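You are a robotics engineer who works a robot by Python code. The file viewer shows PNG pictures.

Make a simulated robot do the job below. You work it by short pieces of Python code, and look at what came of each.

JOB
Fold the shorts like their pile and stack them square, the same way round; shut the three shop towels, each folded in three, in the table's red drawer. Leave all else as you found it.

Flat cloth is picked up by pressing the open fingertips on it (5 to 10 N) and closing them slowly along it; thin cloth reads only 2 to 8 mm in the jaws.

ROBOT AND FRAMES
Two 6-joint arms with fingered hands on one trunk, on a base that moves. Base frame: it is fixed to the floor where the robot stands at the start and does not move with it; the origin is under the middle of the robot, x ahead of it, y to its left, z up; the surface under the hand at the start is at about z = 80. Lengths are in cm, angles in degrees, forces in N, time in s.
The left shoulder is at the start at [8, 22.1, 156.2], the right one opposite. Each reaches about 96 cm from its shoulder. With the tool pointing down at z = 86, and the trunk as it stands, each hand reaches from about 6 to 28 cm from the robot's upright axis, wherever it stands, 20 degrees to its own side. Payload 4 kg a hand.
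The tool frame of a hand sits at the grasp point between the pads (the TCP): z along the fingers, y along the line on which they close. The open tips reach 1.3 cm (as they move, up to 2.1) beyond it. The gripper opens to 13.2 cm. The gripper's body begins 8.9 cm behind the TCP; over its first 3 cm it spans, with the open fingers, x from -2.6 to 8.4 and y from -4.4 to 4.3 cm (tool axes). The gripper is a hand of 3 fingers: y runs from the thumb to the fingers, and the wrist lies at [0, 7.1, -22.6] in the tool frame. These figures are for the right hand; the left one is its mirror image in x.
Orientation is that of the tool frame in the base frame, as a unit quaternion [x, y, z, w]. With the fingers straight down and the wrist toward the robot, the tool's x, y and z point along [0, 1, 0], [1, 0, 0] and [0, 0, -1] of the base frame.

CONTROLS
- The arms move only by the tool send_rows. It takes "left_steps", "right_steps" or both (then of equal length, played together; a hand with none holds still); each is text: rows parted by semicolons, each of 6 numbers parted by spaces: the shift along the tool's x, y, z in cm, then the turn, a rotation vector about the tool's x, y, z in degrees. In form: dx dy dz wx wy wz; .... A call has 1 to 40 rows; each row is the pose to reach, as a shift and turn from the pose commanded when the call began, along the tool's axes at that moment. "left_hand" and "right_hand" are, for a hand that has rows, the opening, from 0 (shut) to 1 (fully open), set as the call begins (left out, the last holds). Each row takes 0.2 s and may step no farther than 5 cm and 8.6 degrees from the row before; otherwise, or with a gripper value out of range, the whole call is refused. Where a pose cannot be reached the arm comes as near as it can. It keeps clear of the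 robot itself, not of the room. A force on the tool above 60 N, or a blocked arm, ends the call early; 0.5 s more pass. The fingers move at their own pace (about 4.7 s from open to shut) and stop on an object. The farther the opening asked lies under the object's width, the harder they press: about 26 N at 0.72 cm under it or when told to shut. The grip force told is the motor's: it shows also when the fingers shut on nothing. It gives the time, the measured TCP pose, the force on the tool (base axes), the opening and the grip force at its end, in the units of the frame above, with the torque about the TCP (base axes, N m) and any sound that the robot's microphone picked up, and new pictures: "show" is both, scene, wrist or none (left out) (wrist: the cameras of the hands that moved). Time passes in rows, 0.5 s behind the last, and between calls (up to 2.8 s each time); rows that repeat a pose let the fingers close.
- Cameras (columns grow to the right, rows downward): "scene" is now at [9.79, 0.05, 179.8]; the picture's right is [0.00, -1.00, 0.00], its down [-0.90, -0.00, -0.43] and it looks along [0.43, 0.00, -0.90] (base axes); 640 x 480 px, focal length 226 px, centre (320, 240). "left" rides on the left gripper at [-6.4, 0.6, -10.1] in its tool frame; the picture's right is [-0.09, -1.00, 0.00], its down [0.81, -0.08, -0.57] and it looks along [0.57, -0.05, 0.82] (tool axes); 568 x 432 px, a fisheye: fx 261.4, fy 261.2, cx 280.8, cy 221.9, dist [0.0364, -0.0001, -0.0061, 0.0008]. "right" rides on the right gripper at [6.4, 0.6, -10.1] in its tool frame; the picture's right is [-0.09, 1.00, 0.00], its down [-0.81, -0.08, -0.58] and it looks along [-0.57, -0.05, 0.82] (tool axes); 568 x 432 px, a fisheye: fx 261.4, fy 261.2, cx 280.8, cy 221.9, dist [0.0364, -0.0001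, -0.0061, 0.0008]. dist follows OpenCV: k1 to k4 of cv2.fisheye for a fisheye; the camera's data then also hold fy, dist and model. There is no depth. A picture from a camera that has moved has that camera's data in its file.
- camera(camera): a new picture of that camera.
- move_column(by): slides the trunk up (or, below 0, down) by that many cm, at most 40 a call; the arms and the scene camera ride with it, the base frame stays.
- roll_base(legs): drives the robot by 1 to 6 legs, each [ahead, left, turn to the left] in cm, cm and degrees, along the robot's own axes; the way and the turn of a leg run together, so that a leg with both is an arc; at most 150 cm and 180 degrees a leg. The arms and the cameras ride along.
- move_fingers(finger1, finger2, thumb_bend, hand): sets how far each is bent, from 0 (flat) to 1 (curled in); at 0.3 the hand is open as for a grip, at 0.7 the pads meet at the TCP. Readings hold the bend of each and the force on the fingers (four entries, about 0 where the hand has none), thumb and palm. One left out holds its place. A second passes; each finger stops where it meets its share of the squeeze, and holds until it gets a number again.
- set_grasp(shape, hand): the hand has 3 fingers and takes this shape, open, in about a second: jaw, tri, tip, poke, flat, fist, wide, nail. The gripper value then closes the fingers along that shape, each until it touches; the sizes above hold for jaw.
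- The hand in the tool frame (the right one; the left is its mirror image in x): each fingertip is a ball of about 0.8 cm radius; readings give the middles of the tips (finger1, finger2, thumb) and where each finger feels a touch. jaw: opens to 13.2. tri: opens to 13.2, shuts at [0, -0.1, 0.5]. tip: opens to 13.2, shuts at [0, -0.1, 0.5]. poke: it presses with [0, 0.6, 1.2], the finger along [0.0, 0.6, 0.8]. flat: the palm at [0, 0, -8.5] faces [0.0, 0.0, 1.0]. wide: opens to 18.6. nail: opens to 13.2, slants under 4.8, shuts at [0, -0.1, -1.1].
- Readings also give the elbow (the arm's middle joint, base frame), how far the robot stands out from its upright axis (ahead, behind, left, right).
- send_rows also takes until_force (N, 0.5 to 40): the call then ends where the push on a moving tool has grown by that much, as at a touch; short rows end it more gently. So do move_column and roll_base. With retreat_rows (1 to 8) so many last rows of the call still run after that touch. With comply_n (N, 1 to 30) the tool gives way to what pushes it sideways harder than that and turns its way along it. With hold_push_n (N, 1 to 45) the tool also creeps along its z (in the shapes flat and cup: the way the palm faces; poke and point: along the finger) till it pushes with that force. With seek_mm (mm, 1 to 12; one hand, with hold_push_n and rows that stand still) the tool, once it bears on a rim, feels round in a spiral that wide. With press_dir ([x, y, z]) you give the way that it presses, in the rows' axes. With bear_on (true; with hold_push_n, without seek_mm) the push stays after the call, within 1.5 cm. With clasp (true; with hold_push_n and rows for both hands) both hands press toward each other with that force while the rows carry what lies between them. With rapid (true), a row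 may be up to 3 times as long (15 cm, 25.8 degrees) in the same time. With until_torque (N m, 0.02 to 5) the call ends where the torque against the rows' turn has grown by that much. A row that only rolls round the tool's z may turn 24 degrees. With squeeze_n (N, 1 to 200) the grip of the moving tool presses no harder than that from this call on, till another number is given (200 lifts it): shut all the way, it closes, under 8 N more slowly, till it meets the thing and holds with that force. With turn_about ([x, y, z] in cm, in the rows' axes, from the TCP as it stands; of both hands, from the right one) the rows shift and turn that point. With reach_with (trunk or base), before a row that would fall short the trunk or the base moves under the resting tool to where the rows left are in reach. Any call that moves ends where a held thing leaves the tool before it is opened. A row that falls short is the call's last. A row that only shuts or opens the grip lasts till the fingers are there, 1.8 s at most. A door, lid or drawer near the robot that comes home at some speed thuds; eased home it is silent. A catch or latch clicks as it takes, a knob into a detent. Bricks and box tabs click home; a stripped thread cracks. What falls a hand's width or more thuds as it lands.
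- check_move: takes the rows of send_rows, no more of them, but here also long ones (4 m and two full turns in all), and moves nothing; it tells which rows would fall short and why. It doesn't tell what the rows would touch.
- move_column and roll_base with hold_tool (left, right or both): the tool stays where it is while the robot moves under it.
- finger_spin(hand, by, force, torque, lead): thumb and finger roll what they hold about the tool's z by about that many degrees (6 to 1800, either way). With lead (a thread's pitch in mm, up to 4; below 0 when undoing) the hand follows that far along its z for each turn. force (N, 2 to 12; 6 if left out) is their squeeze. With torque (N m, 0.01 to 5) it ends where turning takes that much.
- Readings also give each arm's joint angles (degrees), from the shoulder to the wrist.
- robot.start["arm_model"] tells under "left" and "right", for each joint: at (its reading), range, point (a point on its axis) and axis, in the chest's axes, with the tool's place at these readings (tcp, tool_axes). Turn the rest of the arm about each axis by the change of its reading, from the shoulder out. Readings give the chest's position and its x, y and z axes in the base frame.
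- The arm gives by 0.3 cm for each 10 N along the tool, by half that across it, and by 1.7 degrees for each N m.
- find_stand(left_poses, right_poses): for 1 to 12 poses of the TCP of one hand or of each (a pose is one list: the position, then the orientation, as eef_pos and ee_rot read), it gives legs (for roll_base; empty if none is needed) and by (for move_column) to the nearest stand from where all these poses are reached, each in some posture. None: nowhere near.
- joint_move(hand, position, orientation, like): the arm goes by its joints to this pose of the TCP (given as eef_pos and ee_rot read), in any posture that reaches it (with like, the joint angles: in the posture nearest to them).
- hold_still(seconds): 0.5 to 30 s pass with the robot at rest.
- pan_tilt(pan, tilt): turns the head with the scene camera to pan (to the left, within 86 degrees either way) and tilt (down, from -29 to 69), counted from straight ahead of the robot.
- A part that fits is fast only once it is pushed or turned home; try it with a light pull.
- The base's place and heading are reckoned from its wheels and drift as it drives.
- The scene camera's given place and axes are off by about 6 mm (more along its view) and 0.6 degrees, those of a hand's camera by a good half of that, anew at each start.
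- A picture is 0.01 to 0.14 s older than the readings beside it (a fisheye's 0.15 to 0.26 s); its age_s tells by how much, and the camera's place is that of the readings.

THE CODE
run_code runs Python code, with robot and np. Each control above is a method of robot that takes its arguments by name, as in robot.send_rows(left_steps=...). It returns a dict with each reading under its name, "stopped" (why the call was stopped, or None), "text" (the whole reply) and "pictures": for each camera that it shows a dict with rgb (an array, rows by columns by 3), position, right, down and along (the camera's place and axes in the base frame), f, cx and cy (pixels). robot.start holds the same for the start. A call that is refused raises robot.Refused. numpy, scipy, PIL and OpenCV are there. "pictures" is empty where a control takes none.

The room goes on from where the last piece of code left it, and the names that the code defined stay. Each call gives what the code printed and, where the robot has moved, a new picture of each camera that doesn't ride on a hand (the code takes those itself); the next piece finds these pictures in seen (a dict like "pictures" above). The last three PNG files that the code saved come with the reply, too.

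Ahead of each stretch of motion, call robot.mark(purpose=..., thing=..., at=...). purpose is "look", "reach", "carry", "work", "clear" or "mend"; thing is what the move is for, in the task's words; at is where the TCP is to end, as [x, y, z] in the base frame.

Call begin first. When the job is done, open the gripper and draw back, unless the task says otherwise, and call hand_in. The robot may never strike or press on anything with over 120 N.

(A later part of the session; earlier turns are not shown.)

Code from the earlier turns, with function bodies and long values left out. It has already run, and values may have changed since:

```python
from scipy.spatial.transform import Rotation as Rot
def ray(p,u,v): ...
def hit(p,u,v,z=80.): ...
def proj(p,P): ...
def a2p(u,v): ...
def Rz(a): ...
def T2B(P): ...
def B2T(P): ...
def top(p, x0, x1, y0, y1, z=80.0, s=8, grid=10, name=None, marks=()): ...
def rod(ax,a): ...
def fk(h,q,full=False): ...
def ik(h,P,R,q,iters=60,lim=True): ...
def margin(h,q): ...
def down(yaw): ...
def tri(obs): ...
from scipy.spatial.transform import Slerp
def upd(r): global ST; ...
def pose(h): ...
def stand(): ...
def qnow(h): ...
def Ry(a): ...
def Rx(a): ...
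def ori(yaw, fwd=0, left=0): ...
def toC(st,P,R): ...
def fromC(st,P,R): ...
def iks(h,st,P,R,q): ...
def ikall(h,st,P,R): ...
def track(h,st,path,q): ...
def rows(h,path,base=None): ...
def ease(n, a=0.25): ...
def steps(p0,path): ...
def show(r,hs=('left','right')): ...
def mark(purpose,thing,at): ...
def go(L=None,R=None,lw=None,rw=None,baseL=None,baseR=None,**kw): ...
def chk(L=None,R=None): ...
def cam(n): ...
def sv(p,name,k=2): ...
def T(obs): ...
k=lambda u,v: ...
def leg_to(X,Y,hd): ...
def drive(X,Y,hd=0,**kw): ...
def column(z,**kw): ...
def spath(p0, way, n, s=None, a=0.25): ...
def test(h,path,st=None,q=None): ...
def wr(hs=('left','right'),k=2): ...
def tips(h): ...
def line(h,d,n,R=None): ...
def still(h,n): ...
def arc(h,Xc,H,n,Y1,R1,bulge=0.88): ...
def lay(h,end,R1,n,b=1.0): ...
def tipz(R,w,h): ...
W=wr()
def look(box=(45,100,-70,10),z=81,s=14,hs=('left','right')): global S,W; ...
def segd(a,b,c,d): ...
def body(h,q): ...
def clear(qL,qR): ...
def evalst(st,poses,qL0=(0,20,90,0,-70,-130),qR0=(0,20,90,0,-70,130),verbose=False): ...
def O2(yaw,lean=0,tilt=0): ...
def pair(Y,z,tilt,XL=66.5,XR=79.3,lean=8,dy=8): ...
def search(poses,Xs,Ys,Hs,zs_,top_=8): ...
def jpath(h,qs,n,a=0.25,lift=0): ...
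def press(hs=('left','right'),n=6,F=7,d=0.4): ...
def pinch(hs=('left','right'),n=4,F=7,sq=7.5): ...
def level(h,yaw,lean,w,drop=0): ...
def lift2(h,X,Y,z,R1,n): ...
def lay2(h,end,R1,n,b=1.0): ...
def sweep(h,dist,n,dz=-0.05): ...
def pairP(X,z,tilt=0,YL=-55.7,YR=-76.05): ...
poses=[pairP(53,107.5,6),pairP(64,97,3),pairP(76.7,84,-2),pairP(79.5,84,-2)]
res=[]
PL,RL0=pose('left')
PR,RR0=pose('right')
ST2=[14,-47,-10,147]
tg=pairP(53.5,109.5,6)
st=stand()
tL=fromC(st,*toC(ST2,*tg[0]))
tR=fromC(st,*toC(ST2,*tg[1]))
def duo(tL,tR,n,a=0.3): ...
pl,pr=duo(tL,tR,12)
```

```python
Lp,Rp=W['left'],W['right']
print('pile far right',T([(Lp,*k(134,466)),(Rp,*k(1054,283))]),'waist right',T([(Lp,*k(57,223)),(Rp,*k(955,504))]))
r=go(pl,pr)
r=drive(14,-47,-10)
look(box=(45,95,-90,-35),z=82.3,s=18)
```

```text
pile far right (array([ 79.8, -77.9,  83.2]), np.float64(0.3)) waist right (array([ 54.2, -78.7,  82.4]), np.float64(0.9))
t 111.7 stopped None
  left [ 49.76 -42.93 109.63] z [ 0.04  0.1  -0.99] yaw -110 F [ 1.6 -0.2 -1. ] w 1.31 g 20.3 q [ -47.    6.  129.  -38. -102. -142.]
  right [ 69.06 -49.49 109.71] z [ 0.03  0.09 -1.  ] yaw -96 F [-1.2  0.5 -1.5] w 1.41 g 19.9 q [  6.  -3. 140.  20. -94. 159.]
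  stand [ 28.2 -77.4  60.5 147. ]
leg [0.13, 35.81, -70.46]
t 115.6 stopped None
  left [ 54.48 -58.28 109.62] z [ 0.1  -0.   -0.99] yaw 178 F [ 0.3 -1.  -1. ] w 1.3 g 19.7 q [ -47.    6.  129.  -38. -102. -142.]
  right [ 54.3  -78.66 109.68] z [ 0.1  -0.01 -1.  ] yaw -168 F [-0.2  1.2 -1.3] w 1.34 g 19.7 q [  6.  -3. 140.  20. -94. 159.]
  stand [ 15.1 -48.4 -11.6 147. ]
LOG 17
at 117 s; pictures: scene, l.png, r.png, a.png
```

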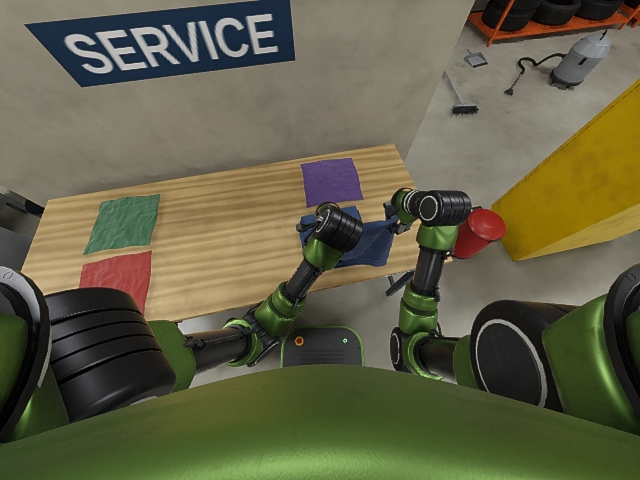

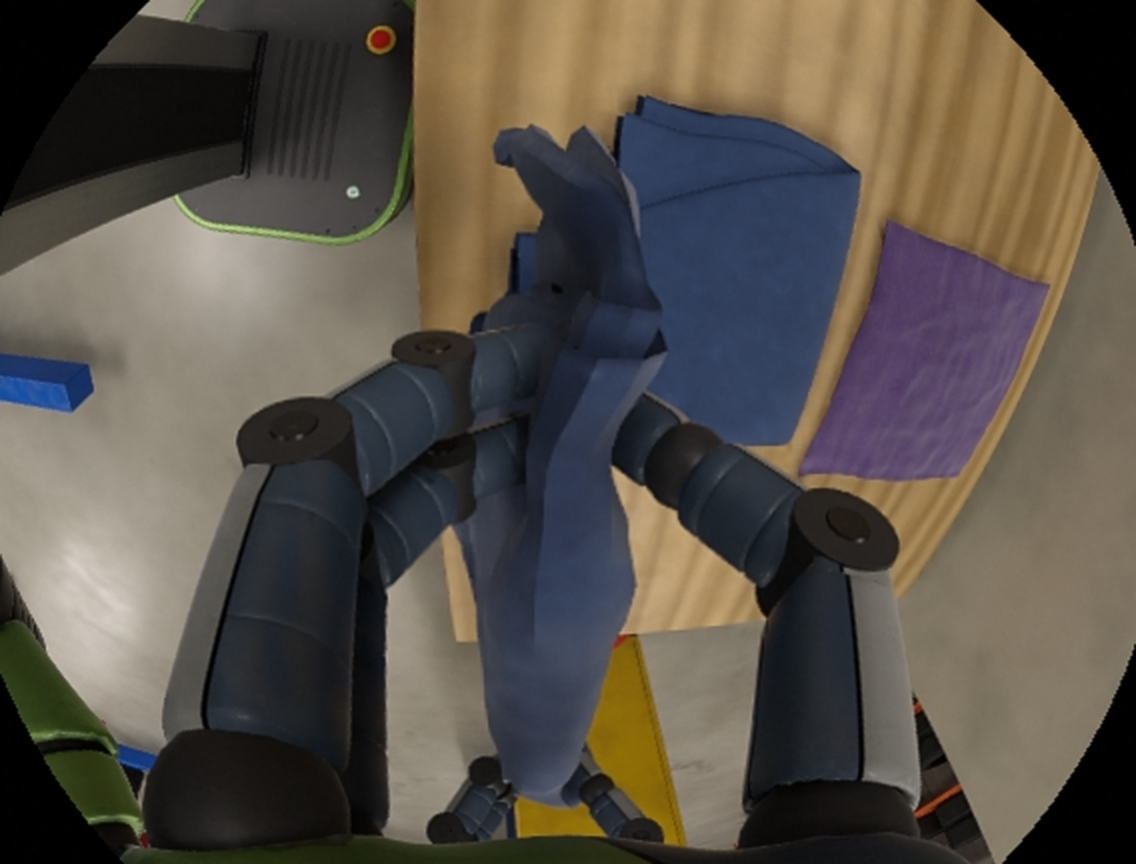

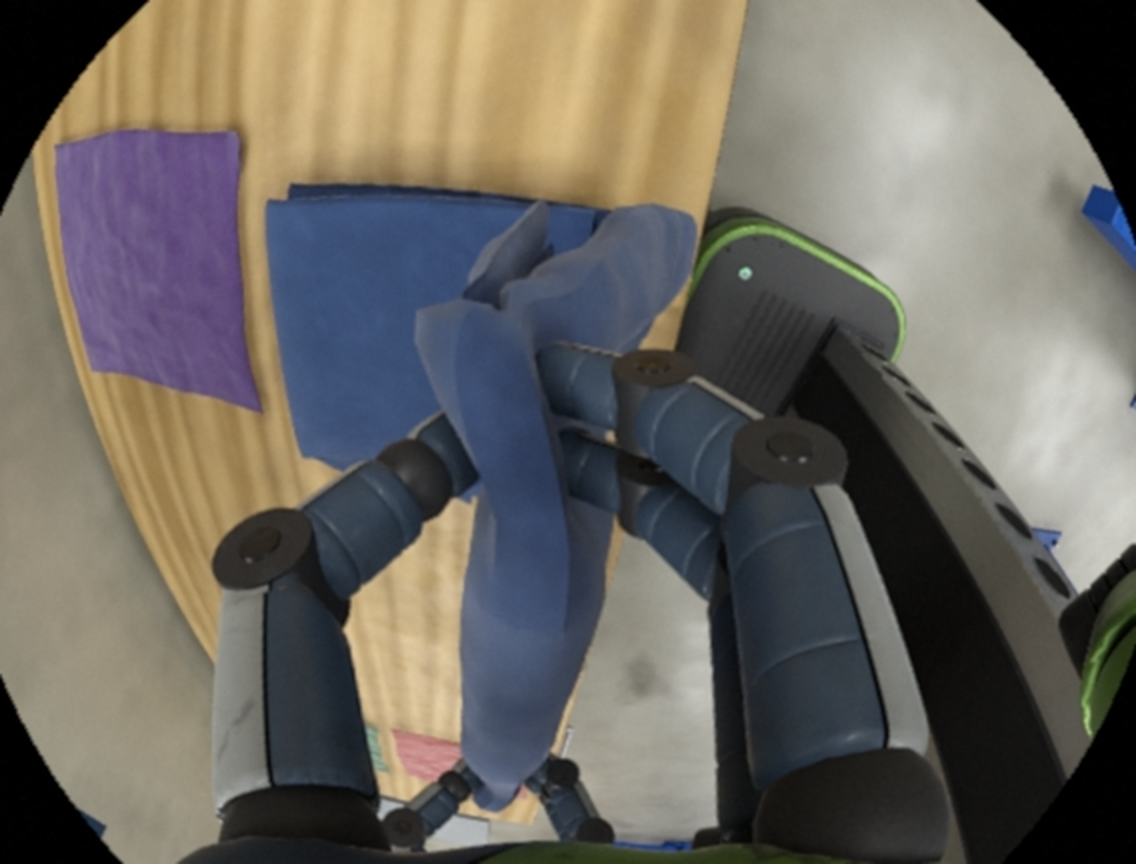

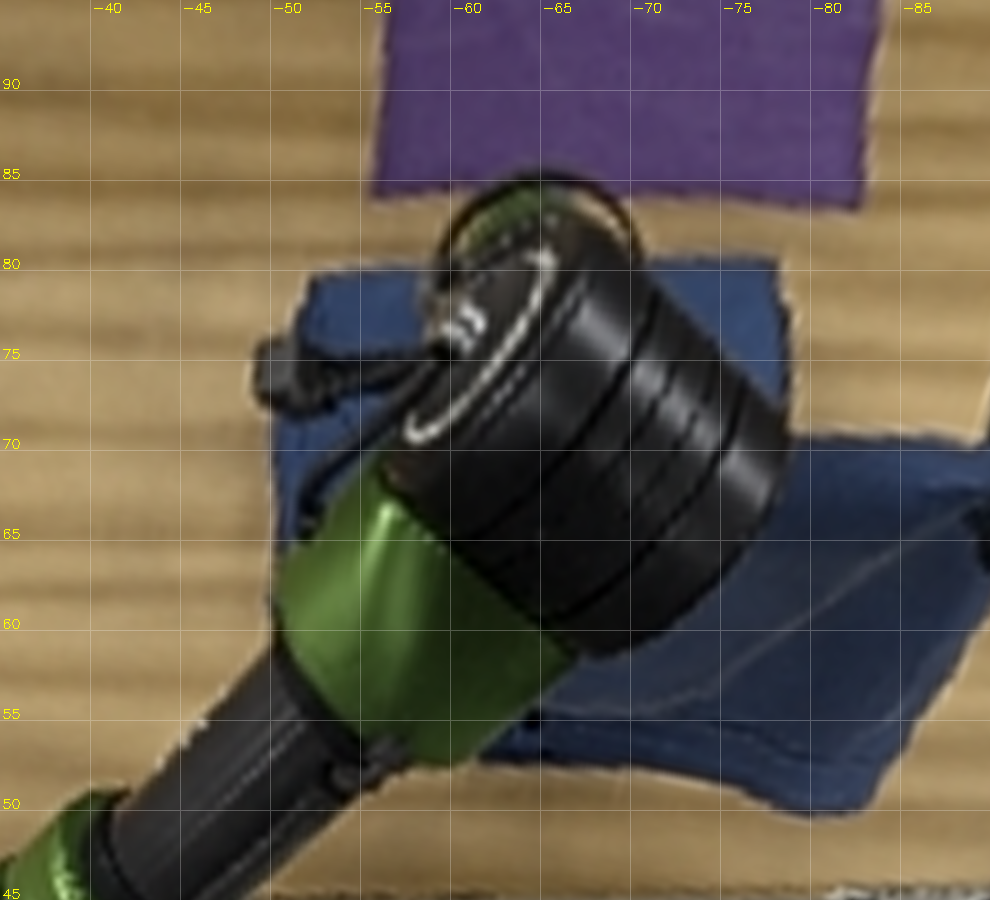

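```python
Lp,Rp=W['left'],W['right']
print('far left',T([(Lp,*k(860,173)),(Rp,*k(302,456))]),'far right',T([(Lp,*k(789,444)),(Rp,*k(267,201))]))
print('purple NL',T([(Lp,*k(888,219)),(Rp,*k(262,413))]),'NR',T([(Lp,*k(800,474)),(Rp,*k(238,132))]))
top(Lp,45,90,-88,-43,z=82.4,s=20,grid=5,name='l.png'); top(Rp,45,90,-88,-43,z=82.4,s=20,grid=5,name='r.png');
print(tips('left'),tips('right'))
```

```text
far left (array([ 81. , -52.2,  81.9]), np.float64(0.1)) far right (array([ 80.7, -78.1,  82.9]), np.float64(1.2))
purple NL (array([ 86.4, -55.6,  80.3]), np.float64(0.3)) NR (array([ 85.3, -83.8,  80.6]), np.float64(1.6))
[[ 53.68 -57.08 109.13]
 [ 53.63 -59.41 109.09]
 [ 55.7  -58.27 109.66]] [[ 54.39 -79.88 109.45]
 [ 53.78 -77.55 109.3 ]
 [ 56.21 -78.24 109.68]]
at 117 s; pictures: l.png, r.png
```

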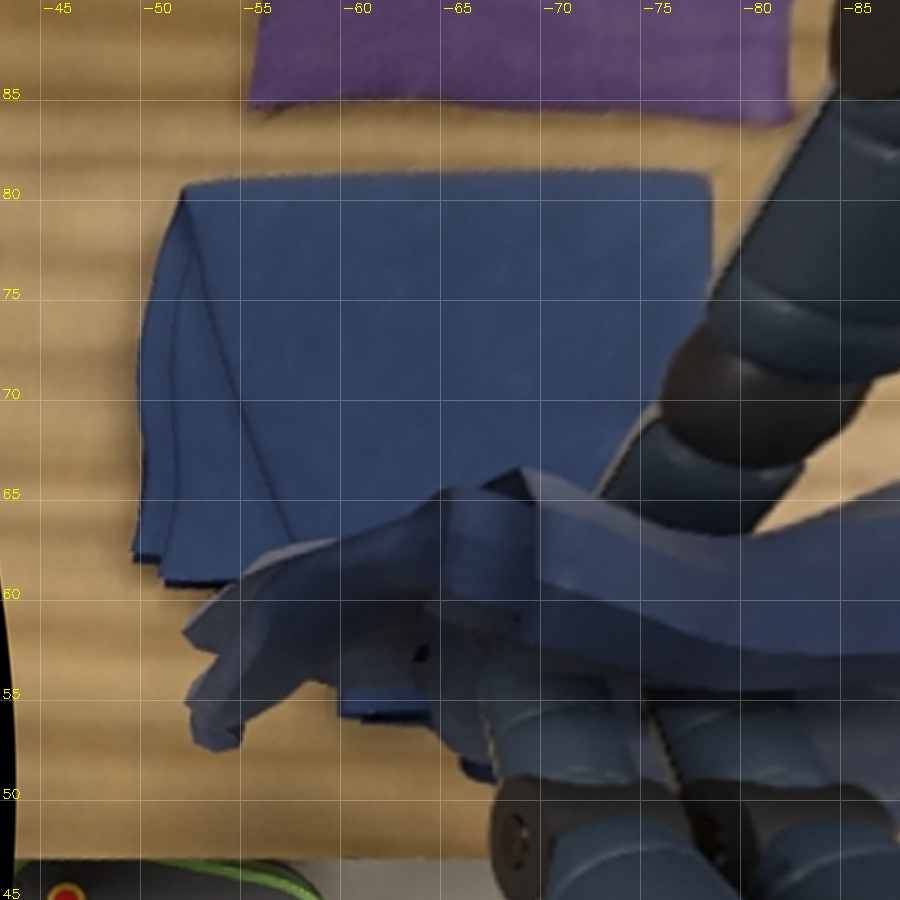

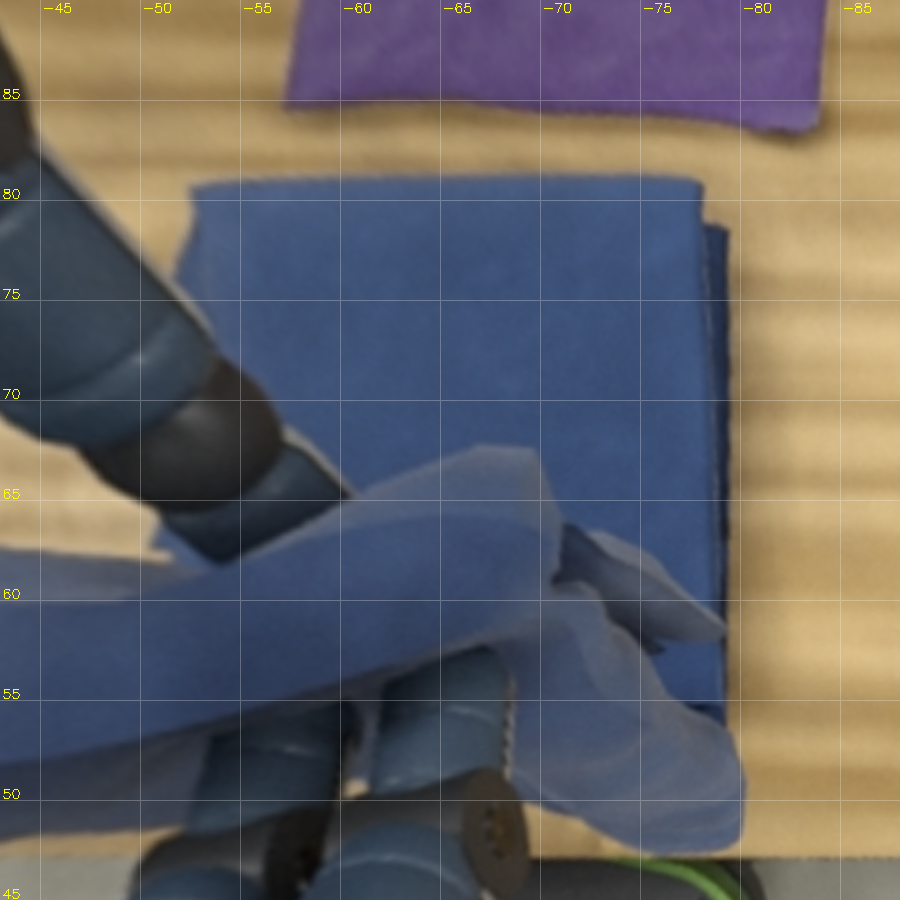

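```python
def layP(h,Y,Xe,yaw):
    way=[([54.5,Y+0.0,104.0],ori(yaw,5)),([58.3,Y,98.4],ori(yaw,4)),([65.5,Y,91.8],ori(yaw,1)),([72.3,Y,86.2],ori(yaw,-2)),([Xe,Y,84.4],ori(yaw,-4))]
    return spath(pose(h),[(np.array(p),R) for p,R in way],22,a=0.18)
pl=layP('left',-55.85,76.6,-181); pr=layP('right',-76.15,76.8,-168)
test('left',pl); test('right',pr); chk(pl,pr)
mark('carry','shorts',pr[-1][0])
r=go(pl,pr)
look(box=(45,95,-90,-35),z=83,s=18)
```

```text
left err 0.02 margin 13 |j5|min 55 dq 5 end [ -20.   23.   62.  -21.  -55. -142.] steps [2.2 0.7]
right err 0.02 margin 8 |j5|min 50 dq 6 end [ -5.  26.  57.  15. -50. 156.] steps [2.2 0.7]
every row is in reach
t 121.8 stopped None
  left [ 76.59 -55.74  84.51] z [-0.07 -0.   -1.  ] yaw 179 F [-2.4 -1.1  2.8] w 1.3 g 20.2 q [ -20.   22.   64.  -22.  -56. -141.]
  right [ 76.76 -76.    84.53] z [-0.07  0.   -1.  ] yaw -168 F [-2.6  0.7  1.1] w 1.25 g 19.7 q [ -5.  26.  59.  15. -51. 156.]
  stand [ 15.2 -48.3 -11.6 147. ]
LOG 18
at 123 s; pictures: scene, l.png, r.png, a.png
```

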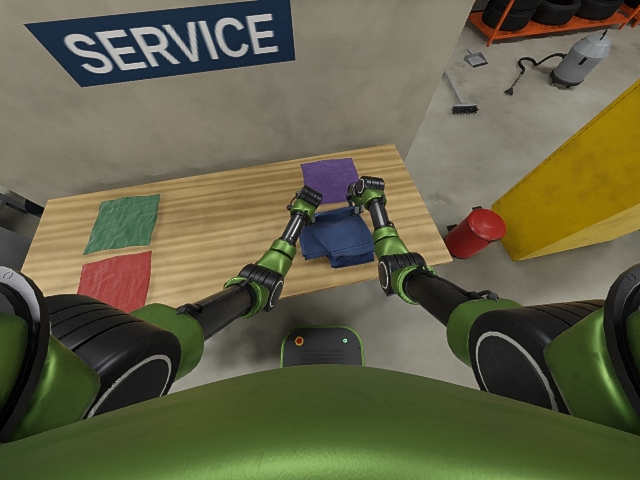

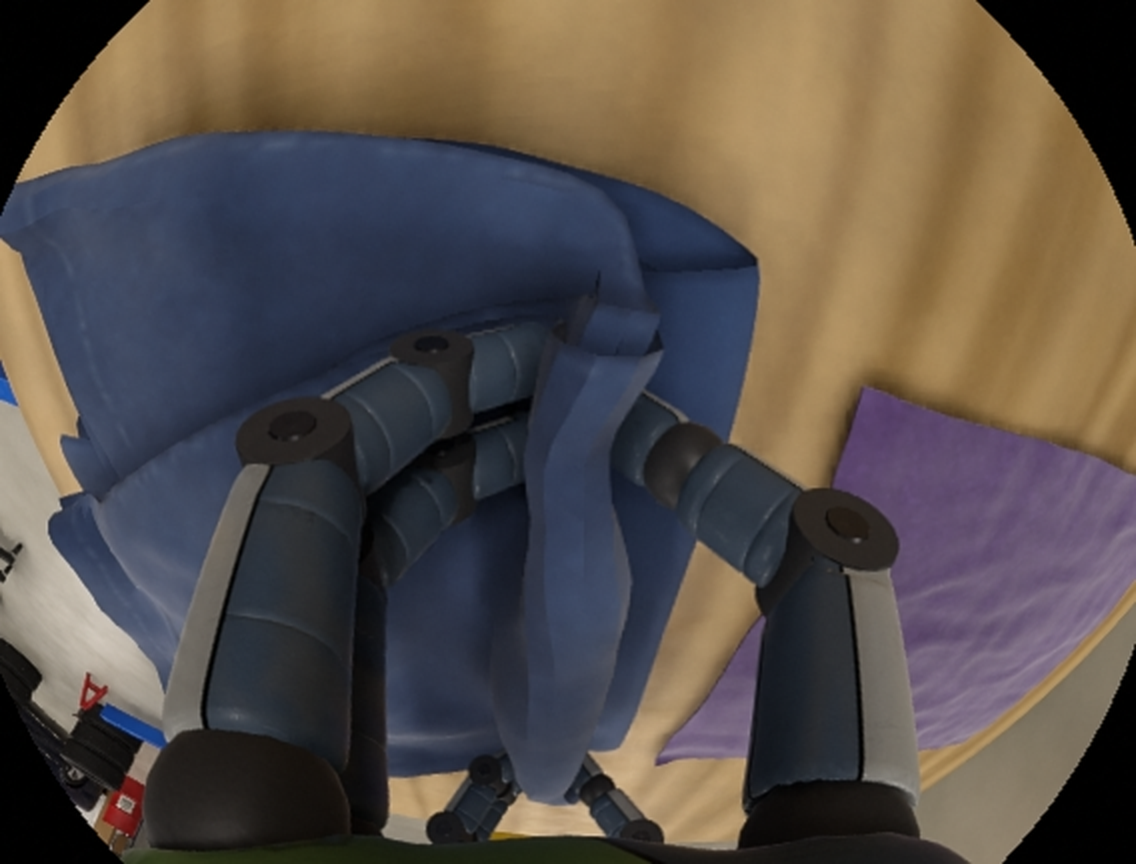

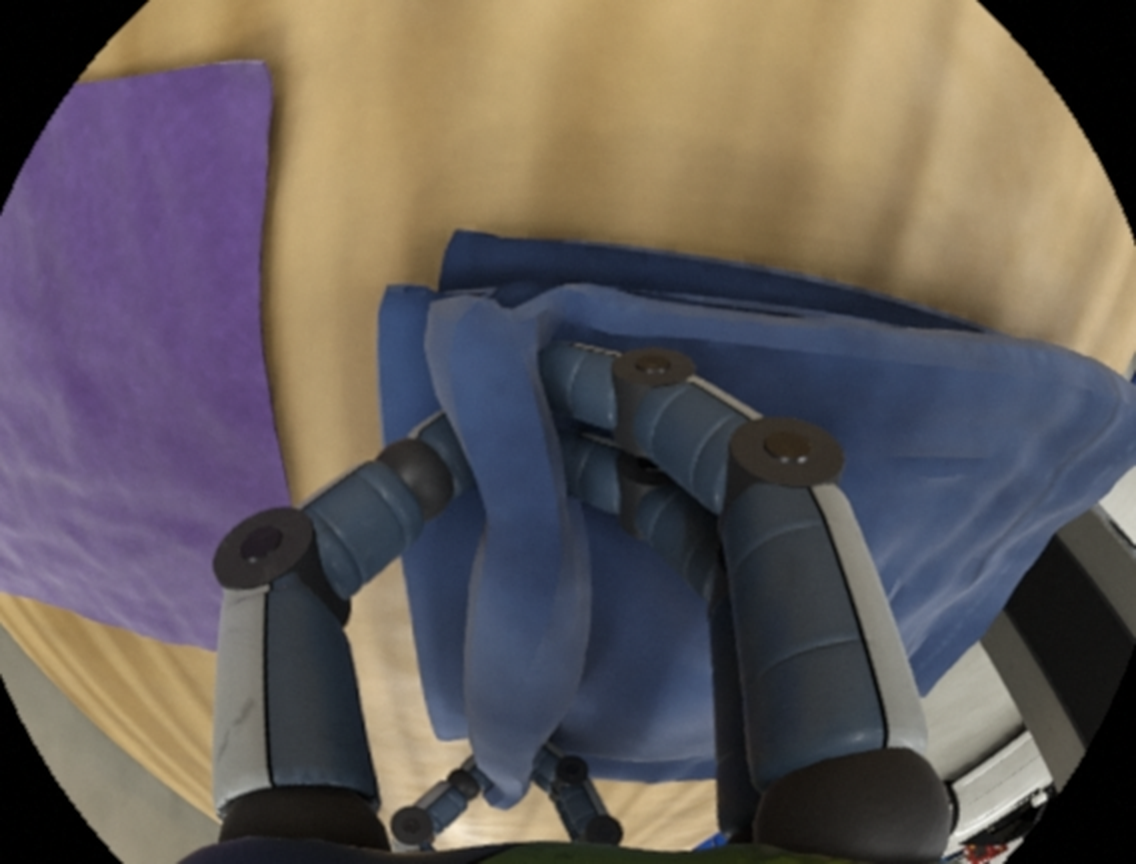

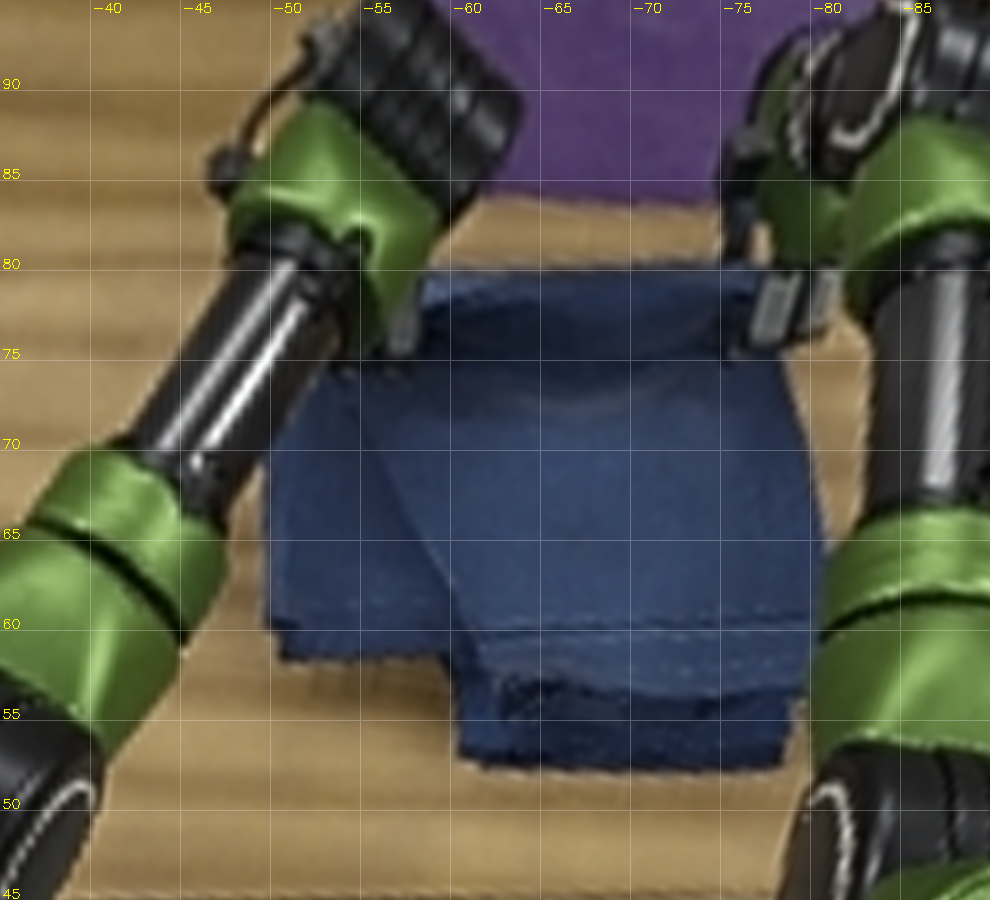

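```python
def unsweep(h,dist,n,dz):
    P,R=pose(h); d=-R[:,1].copy(); d[2]=0; d/=np.linalg.norm(d)
    return [(P+(d*dist+[0,0,dz])*min(1,i/n),R) for i in range(1,n+2)]
mark('clear','shorts',[79,-76,95])
r=go(unsweep('left',2.6,10,0.35),unsweep('right',2.6,10,0.35),6.5,6.5)
look(box=(45,95,-90,-35),z=83,s=18)
```

```text
t 126.2 stopped None
  left [ 79.27 -55.83  84.79] z [-0.06 -0.   -1.  ] yaw 179 F [-0.3  0.2  0.5] w 6.61 g 0.1 q [ -19.   26.   58.  -21.  -54. -142.]
  right [ 79.43 -75.51  84.8 ] z [-0.07 -0.   -1.  ] yaw -168 F [-0.3 -0.2 -0.3] w 6.56 g 0.0 q [ -6.  31.  51.  14. -48. 156.]
  stand [ 15.3 -48.3 -11.6 147. ]
LOG 19
at 127 s; pictures: scene, l.png, r.png, a.png
```

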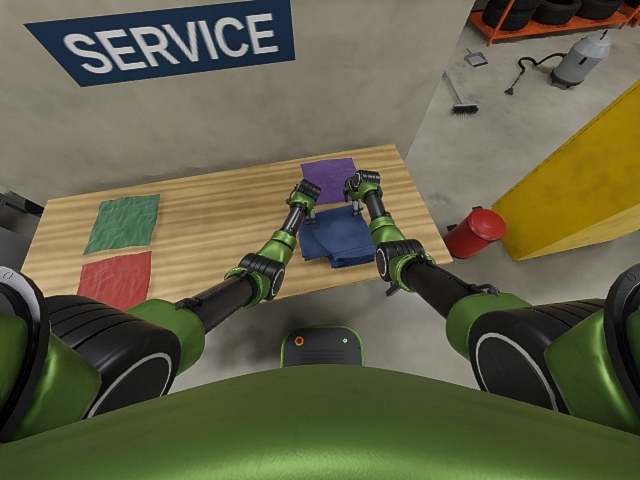

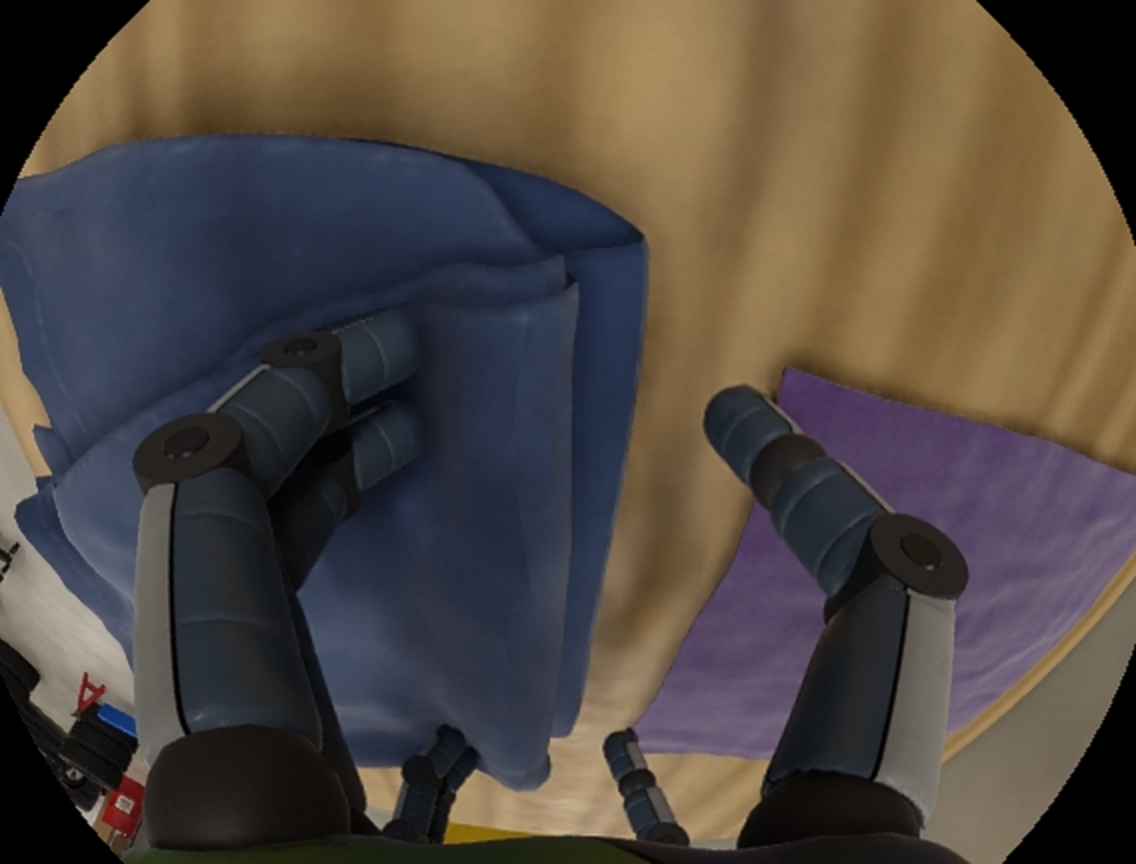

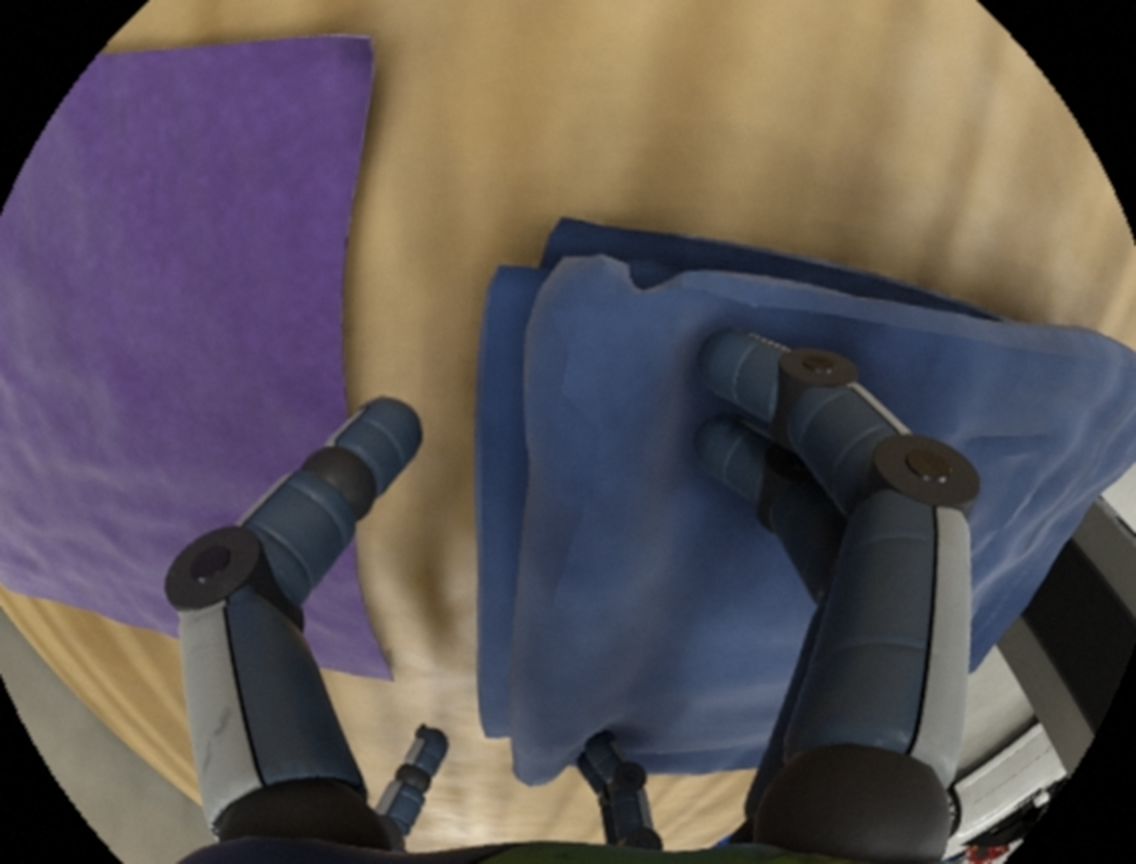

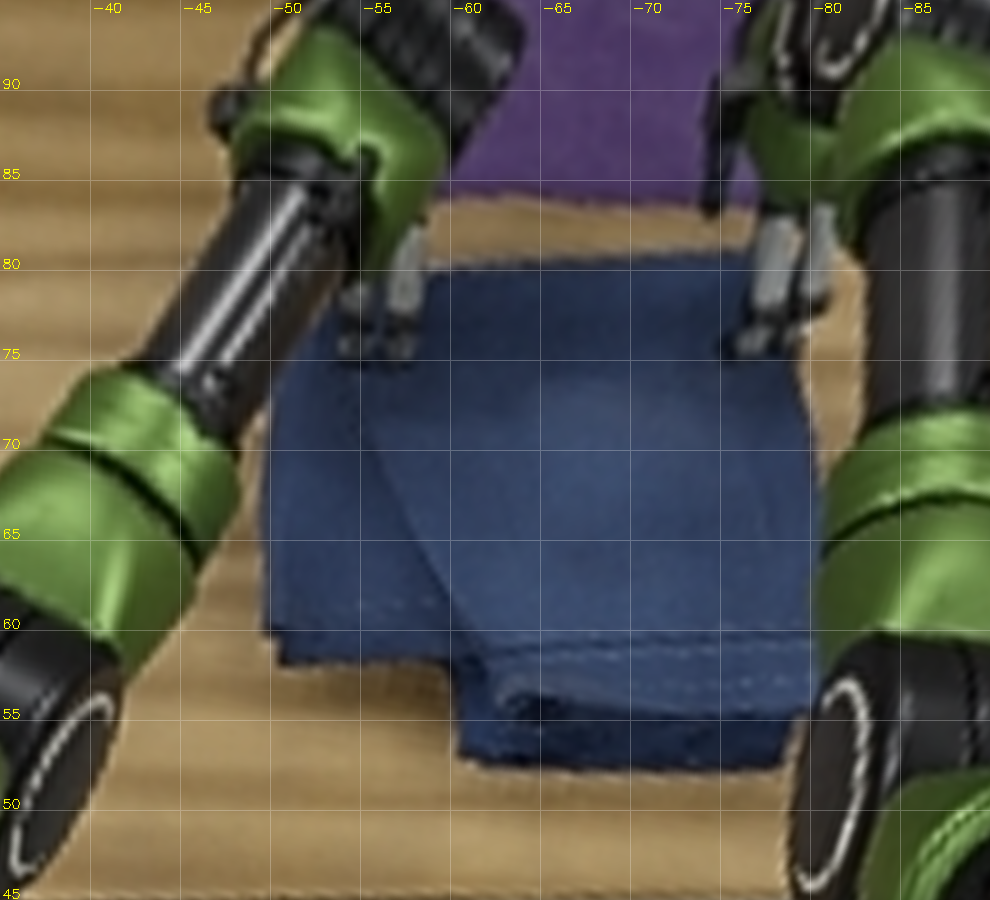

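```python
def pairT(X,z,tilt,Yc,yL=-180,yR=-160,sep=22.5):
    return ((np.array([X,Yc+sep/2,z]),ori(yL,tilt)),(np.array([X,Yc-sep/2,z]),ori(yR,tilt)))
Yg=27.8
poses=[pairT(109,81.5,0,Yg),pairT(96,83.5,40,Yg),pairT(84.3,81.5,0,Yg),pairT(91,87,-15,Yg),pairT(97.5,83.5,-35,Yg)]
res=[]
for X in (34,38,42):
  for Y in (27,31,34):
    for H in (-10,0,10,20):
      for z in (127,130,134,138):
        m,c=evalst([X,Y,H,z],poses,qL0=(-10,30,70,0,-60,-160),qR0=(-10,30,70,0,-60,160))
        if m>0: res.append((round(m),round(float(c),1),X,Y,H,z))
res.sort(key=lambda r:-min(r[0],r[1]*3)); print(res[:20])
evalst([40,32,0,132],poses,qL0=(-10,30,70,0,-60,-160),qR0=(-10,30,70,0,-60,160),verbose=True)
```

```text
[(6, 11.1, 38, 34, 0, 138), (6, 11.1, 42, 34, 10, 138), (6, 11.1, 42, 34, 20, 134), (5, 11.1, 34, 34, 0, 134), (5, 11.1, 38, 34, -10, 138), (5, 11.1, 38, 34, 10, 134), (5, 11.1, 42, 34, 0, 138), (5, 11.1, 42, 34, 20, 130), (4, 11.1, 34, 34, -10, 130), (4, 11.1, 34, 34, 0, 130), (4, 11.1, 38, 34, -10, 134), (4, 11.1, 38, 34, 0, 134), (4, 11.1, 38, 34, 10, 130), (4, 11.1, 42, 34, -10, 138), (4, 11.1, 42, 34, 0, 134), (4, 11.1, 42, 34, 10, 134), (3, 11.1, 34, 34, -10, 127), (3, 11.1, 34, 34, 0, 127), (3, 11.1, 38, 34, -10, 130), (3, 11.1, 38, 34, 0, 130)]
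[ -15.   30.   71.  -11.  -62. -163.] [ -4.  27.  75.  11. -64. 163.] m 9 c 11.1
[ -28.   -9.  109.  -56.  -34. -124.] [ -8. -14. 113.  12. -21. 155.] m 13 c 12.3
[ -27.   -6.  118.  -17.  -77. -154.] [ -8. -10. 123.   8. -73. 169.] m 3 c 11.3
[ -20.   15.  105.   -8.  -96. -163.] [ -6.  12. 109.  10. -97. 171.] m 1 c 11.1
[ -15.   35.   66.   -1.  -96. -165.] [ -4.  32.  70.  13. -98. 170.] m 2 c 11.1
at 127 s; pictures: none, as the robot has not moved
```

```python
ST3=[40,30,0,134]
tg=pairT(99,93,5,Yg,yR=-152)
st=stand()
tL=fromC(st,*toC(ST3,*tg[0])); tR=fromC(st,*toC(ST3,*tg[1])); print(tL[0].round(1),tR[0].round(1))
PL,RL0=pose('left'); PR,RR0=pose('right')
pl=spath(pose('left'),[(PL+[0.3,0,4],RL0),tL],13,s=[0,0.2,1]); pr=spath(pose('right'),[(PR+[0.3,0,4],RR0),tR],13,s=[0,0.2,1])
test('left',pl); test('right',pr)
mark('clear','shorts',pr[-1][0])
r=go(pl,pr,2.6,2.6)
look(box=(45,95,-90,-35),z=83.3,s=18)
```

```text
[ 75.  -51.4 106. ] [ 70.4 -73.4 106. ]
left err 0.02 margin 6 |j5|min 54 dq 6 end [ -17.   16.  108.  -12.  -80. -166.] steps [2.5 1.8]
right err 0.02 margin 11 |j5|min 48 dq 7 end [ -7.  14. 110.  13. -82. 161.] steps [2.9 1.3]
t 129.7 stopped None
  left [ 74.97 -51.38 105.94] z [ 0.08 -0.02 -1.  ] yaw 168 F [ 0.2 -0.2 -0.9] w 2.54 g 0.1 q [ -17.   16.  108.  -12.  -81. -166.]
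  right [ 70.35 -73.45 105.95] z [ 0.08 -0.02 -1.  ] yaw -164 F [-0.4 -0.1 -0.3] w 2.58 g 0.1 q [ -7.  14. 110.  13. -82. 162.]
  stand [ 15.2 -48.3 -11.6 147. ]
LOG 20
at 130 s; pictures: scene, l.png, r.png, a.png
```

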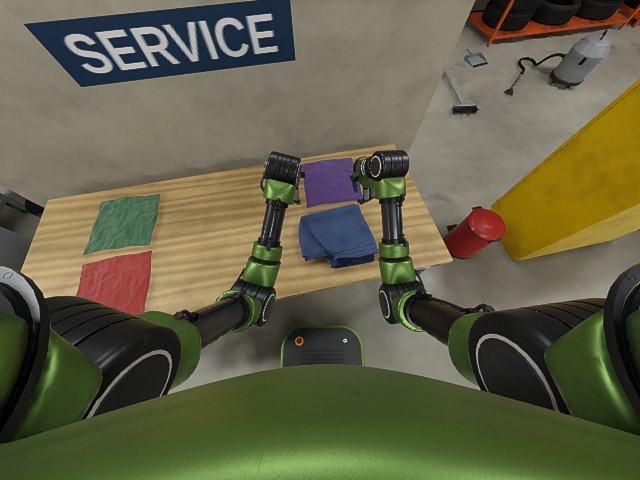

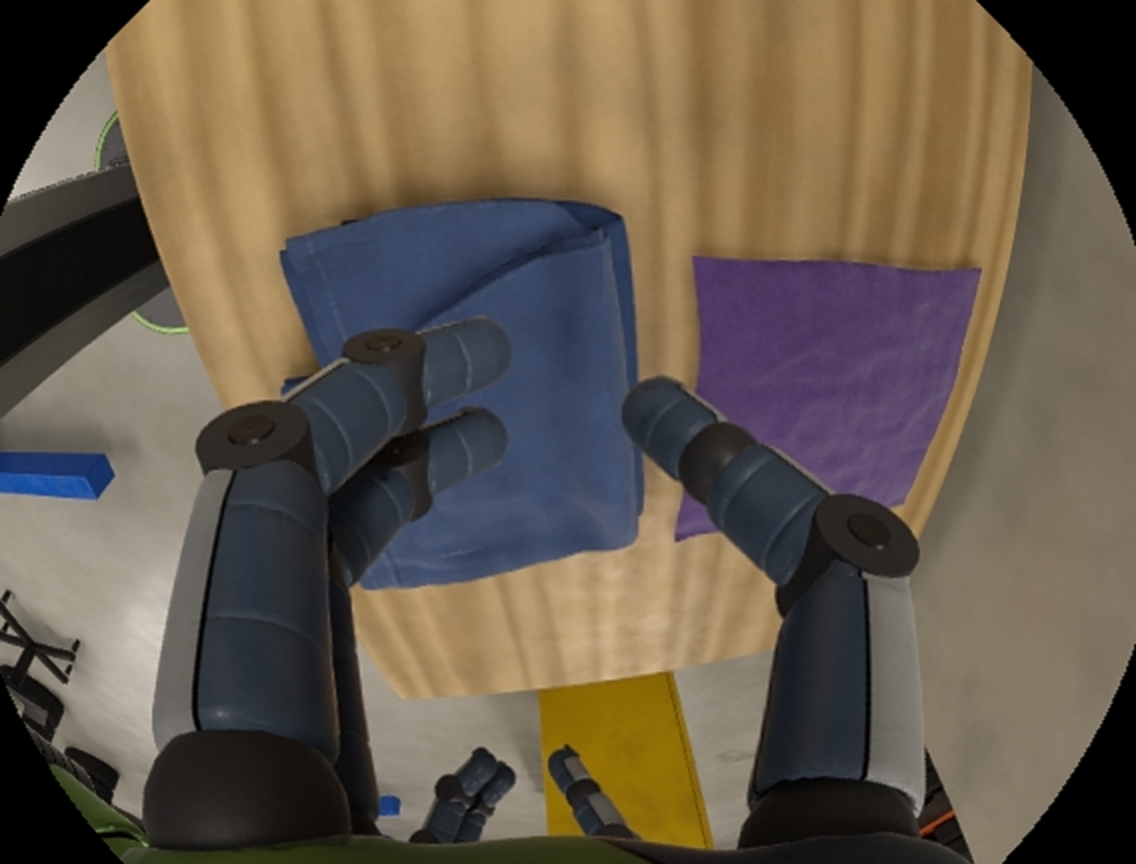

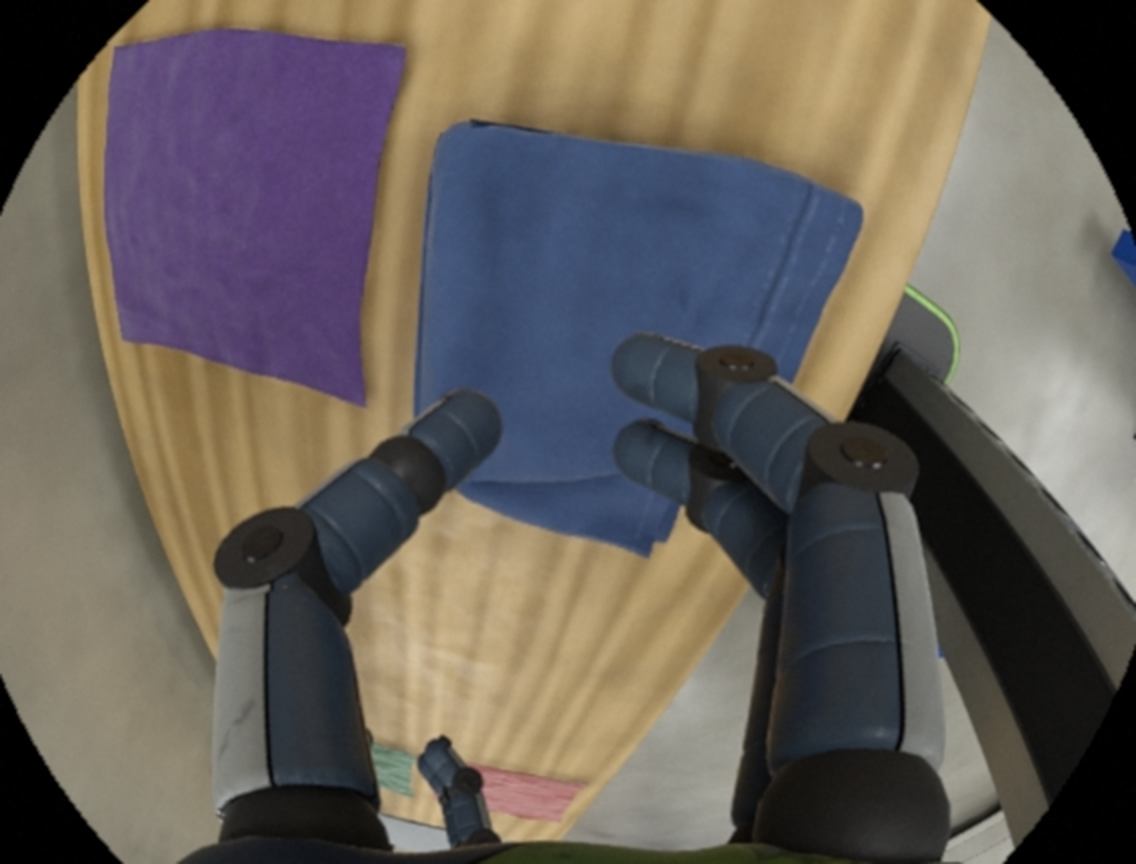

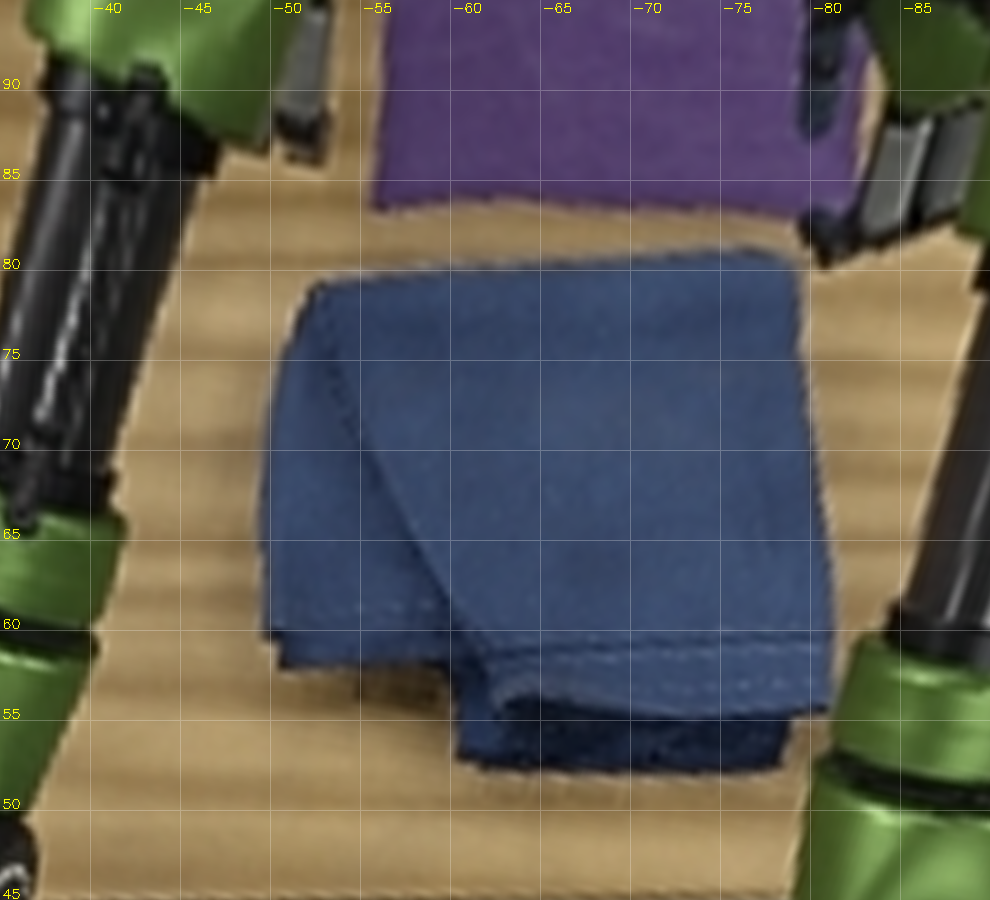

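```python
Lp,Rp=W['left'],W['right']
print('waist centre',T([(Lp,*k(362,587)),(Rp,*k(862,208))]),'fold right',T([(Lp,*k(632,543)),(Rp,*k(445,133))]),'hem up',T([(Lp,*k(287,238)),(Rp,*k(650,557))]),'hem low',T([(Lp,*k(280,252)),(Rp,*k(668,541))]))
mark('reach','green shop towel',[109,16.5,82])
r=drive(39,29.5,0)
r=column(134)
look(box=(75,120,5,50),z=80.3,s=20)
top(W['left'],75,120,5,50,z=80.3,s=20,grid=5,name='l.png'); top(W['right'],75,120,5,50,z=80.3,s=20,grid=5,name='r.png');
```

```text
waist centre (array([ 54.7, -80.1,  85.3]), np.float64(1.5)) fold right (array([ 79.6, -78.3,  85.5]), np.float64(0.1)) hem up (array([ 59.7, -49.1,  84.4]), np.float64(0.7)) hem low (array([ 58.2, -50.1,  83.1]), np.float64(0.6))
leg [15.78, 79.94, 11.64]
t 134.6 stopped None
  left [ 97.49  37.58 105.98] z [ 0.08 -0.   -1.  ] yaw 180 F [0.1 0.  0.1] w 2.54 g 0.1 q [ -17.   16.  108.  -12.  -81. -166.]
  right [ 97.36  15.05 105.97] z [ 0.09 -0.   -1.  ] yaw -152 F [0.2 0.2 0.2] w 2.58 g 0.1 q [ -7.  14. 110.  13. -82. 161.]
  stand [ 38.3  28.7  -0.2 147. ]
t 136.7 stopped None
  left [97.53 37.46 93.11] z [ 0.08 -0.   -1.  ] yaw 180 F [ 0.2 -0.5  0.5] w 2.54 g 0.0 q [ -17.   16.  108.  -12.  -81. -166.]
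  right [97.4  14.97 93.07] z [ 0.09 -0.   -1.  ] yaw -152 F [ 0.  -0.1  0.1] w 2.58 g 0.1 q [ -7.  14. 110.  13. -82. 161.]
  stand [ 38.3  28.7  -0.2 134. ]
LOG 21
at 137 s; pictures: scene, a.png, l.png, r.png
```

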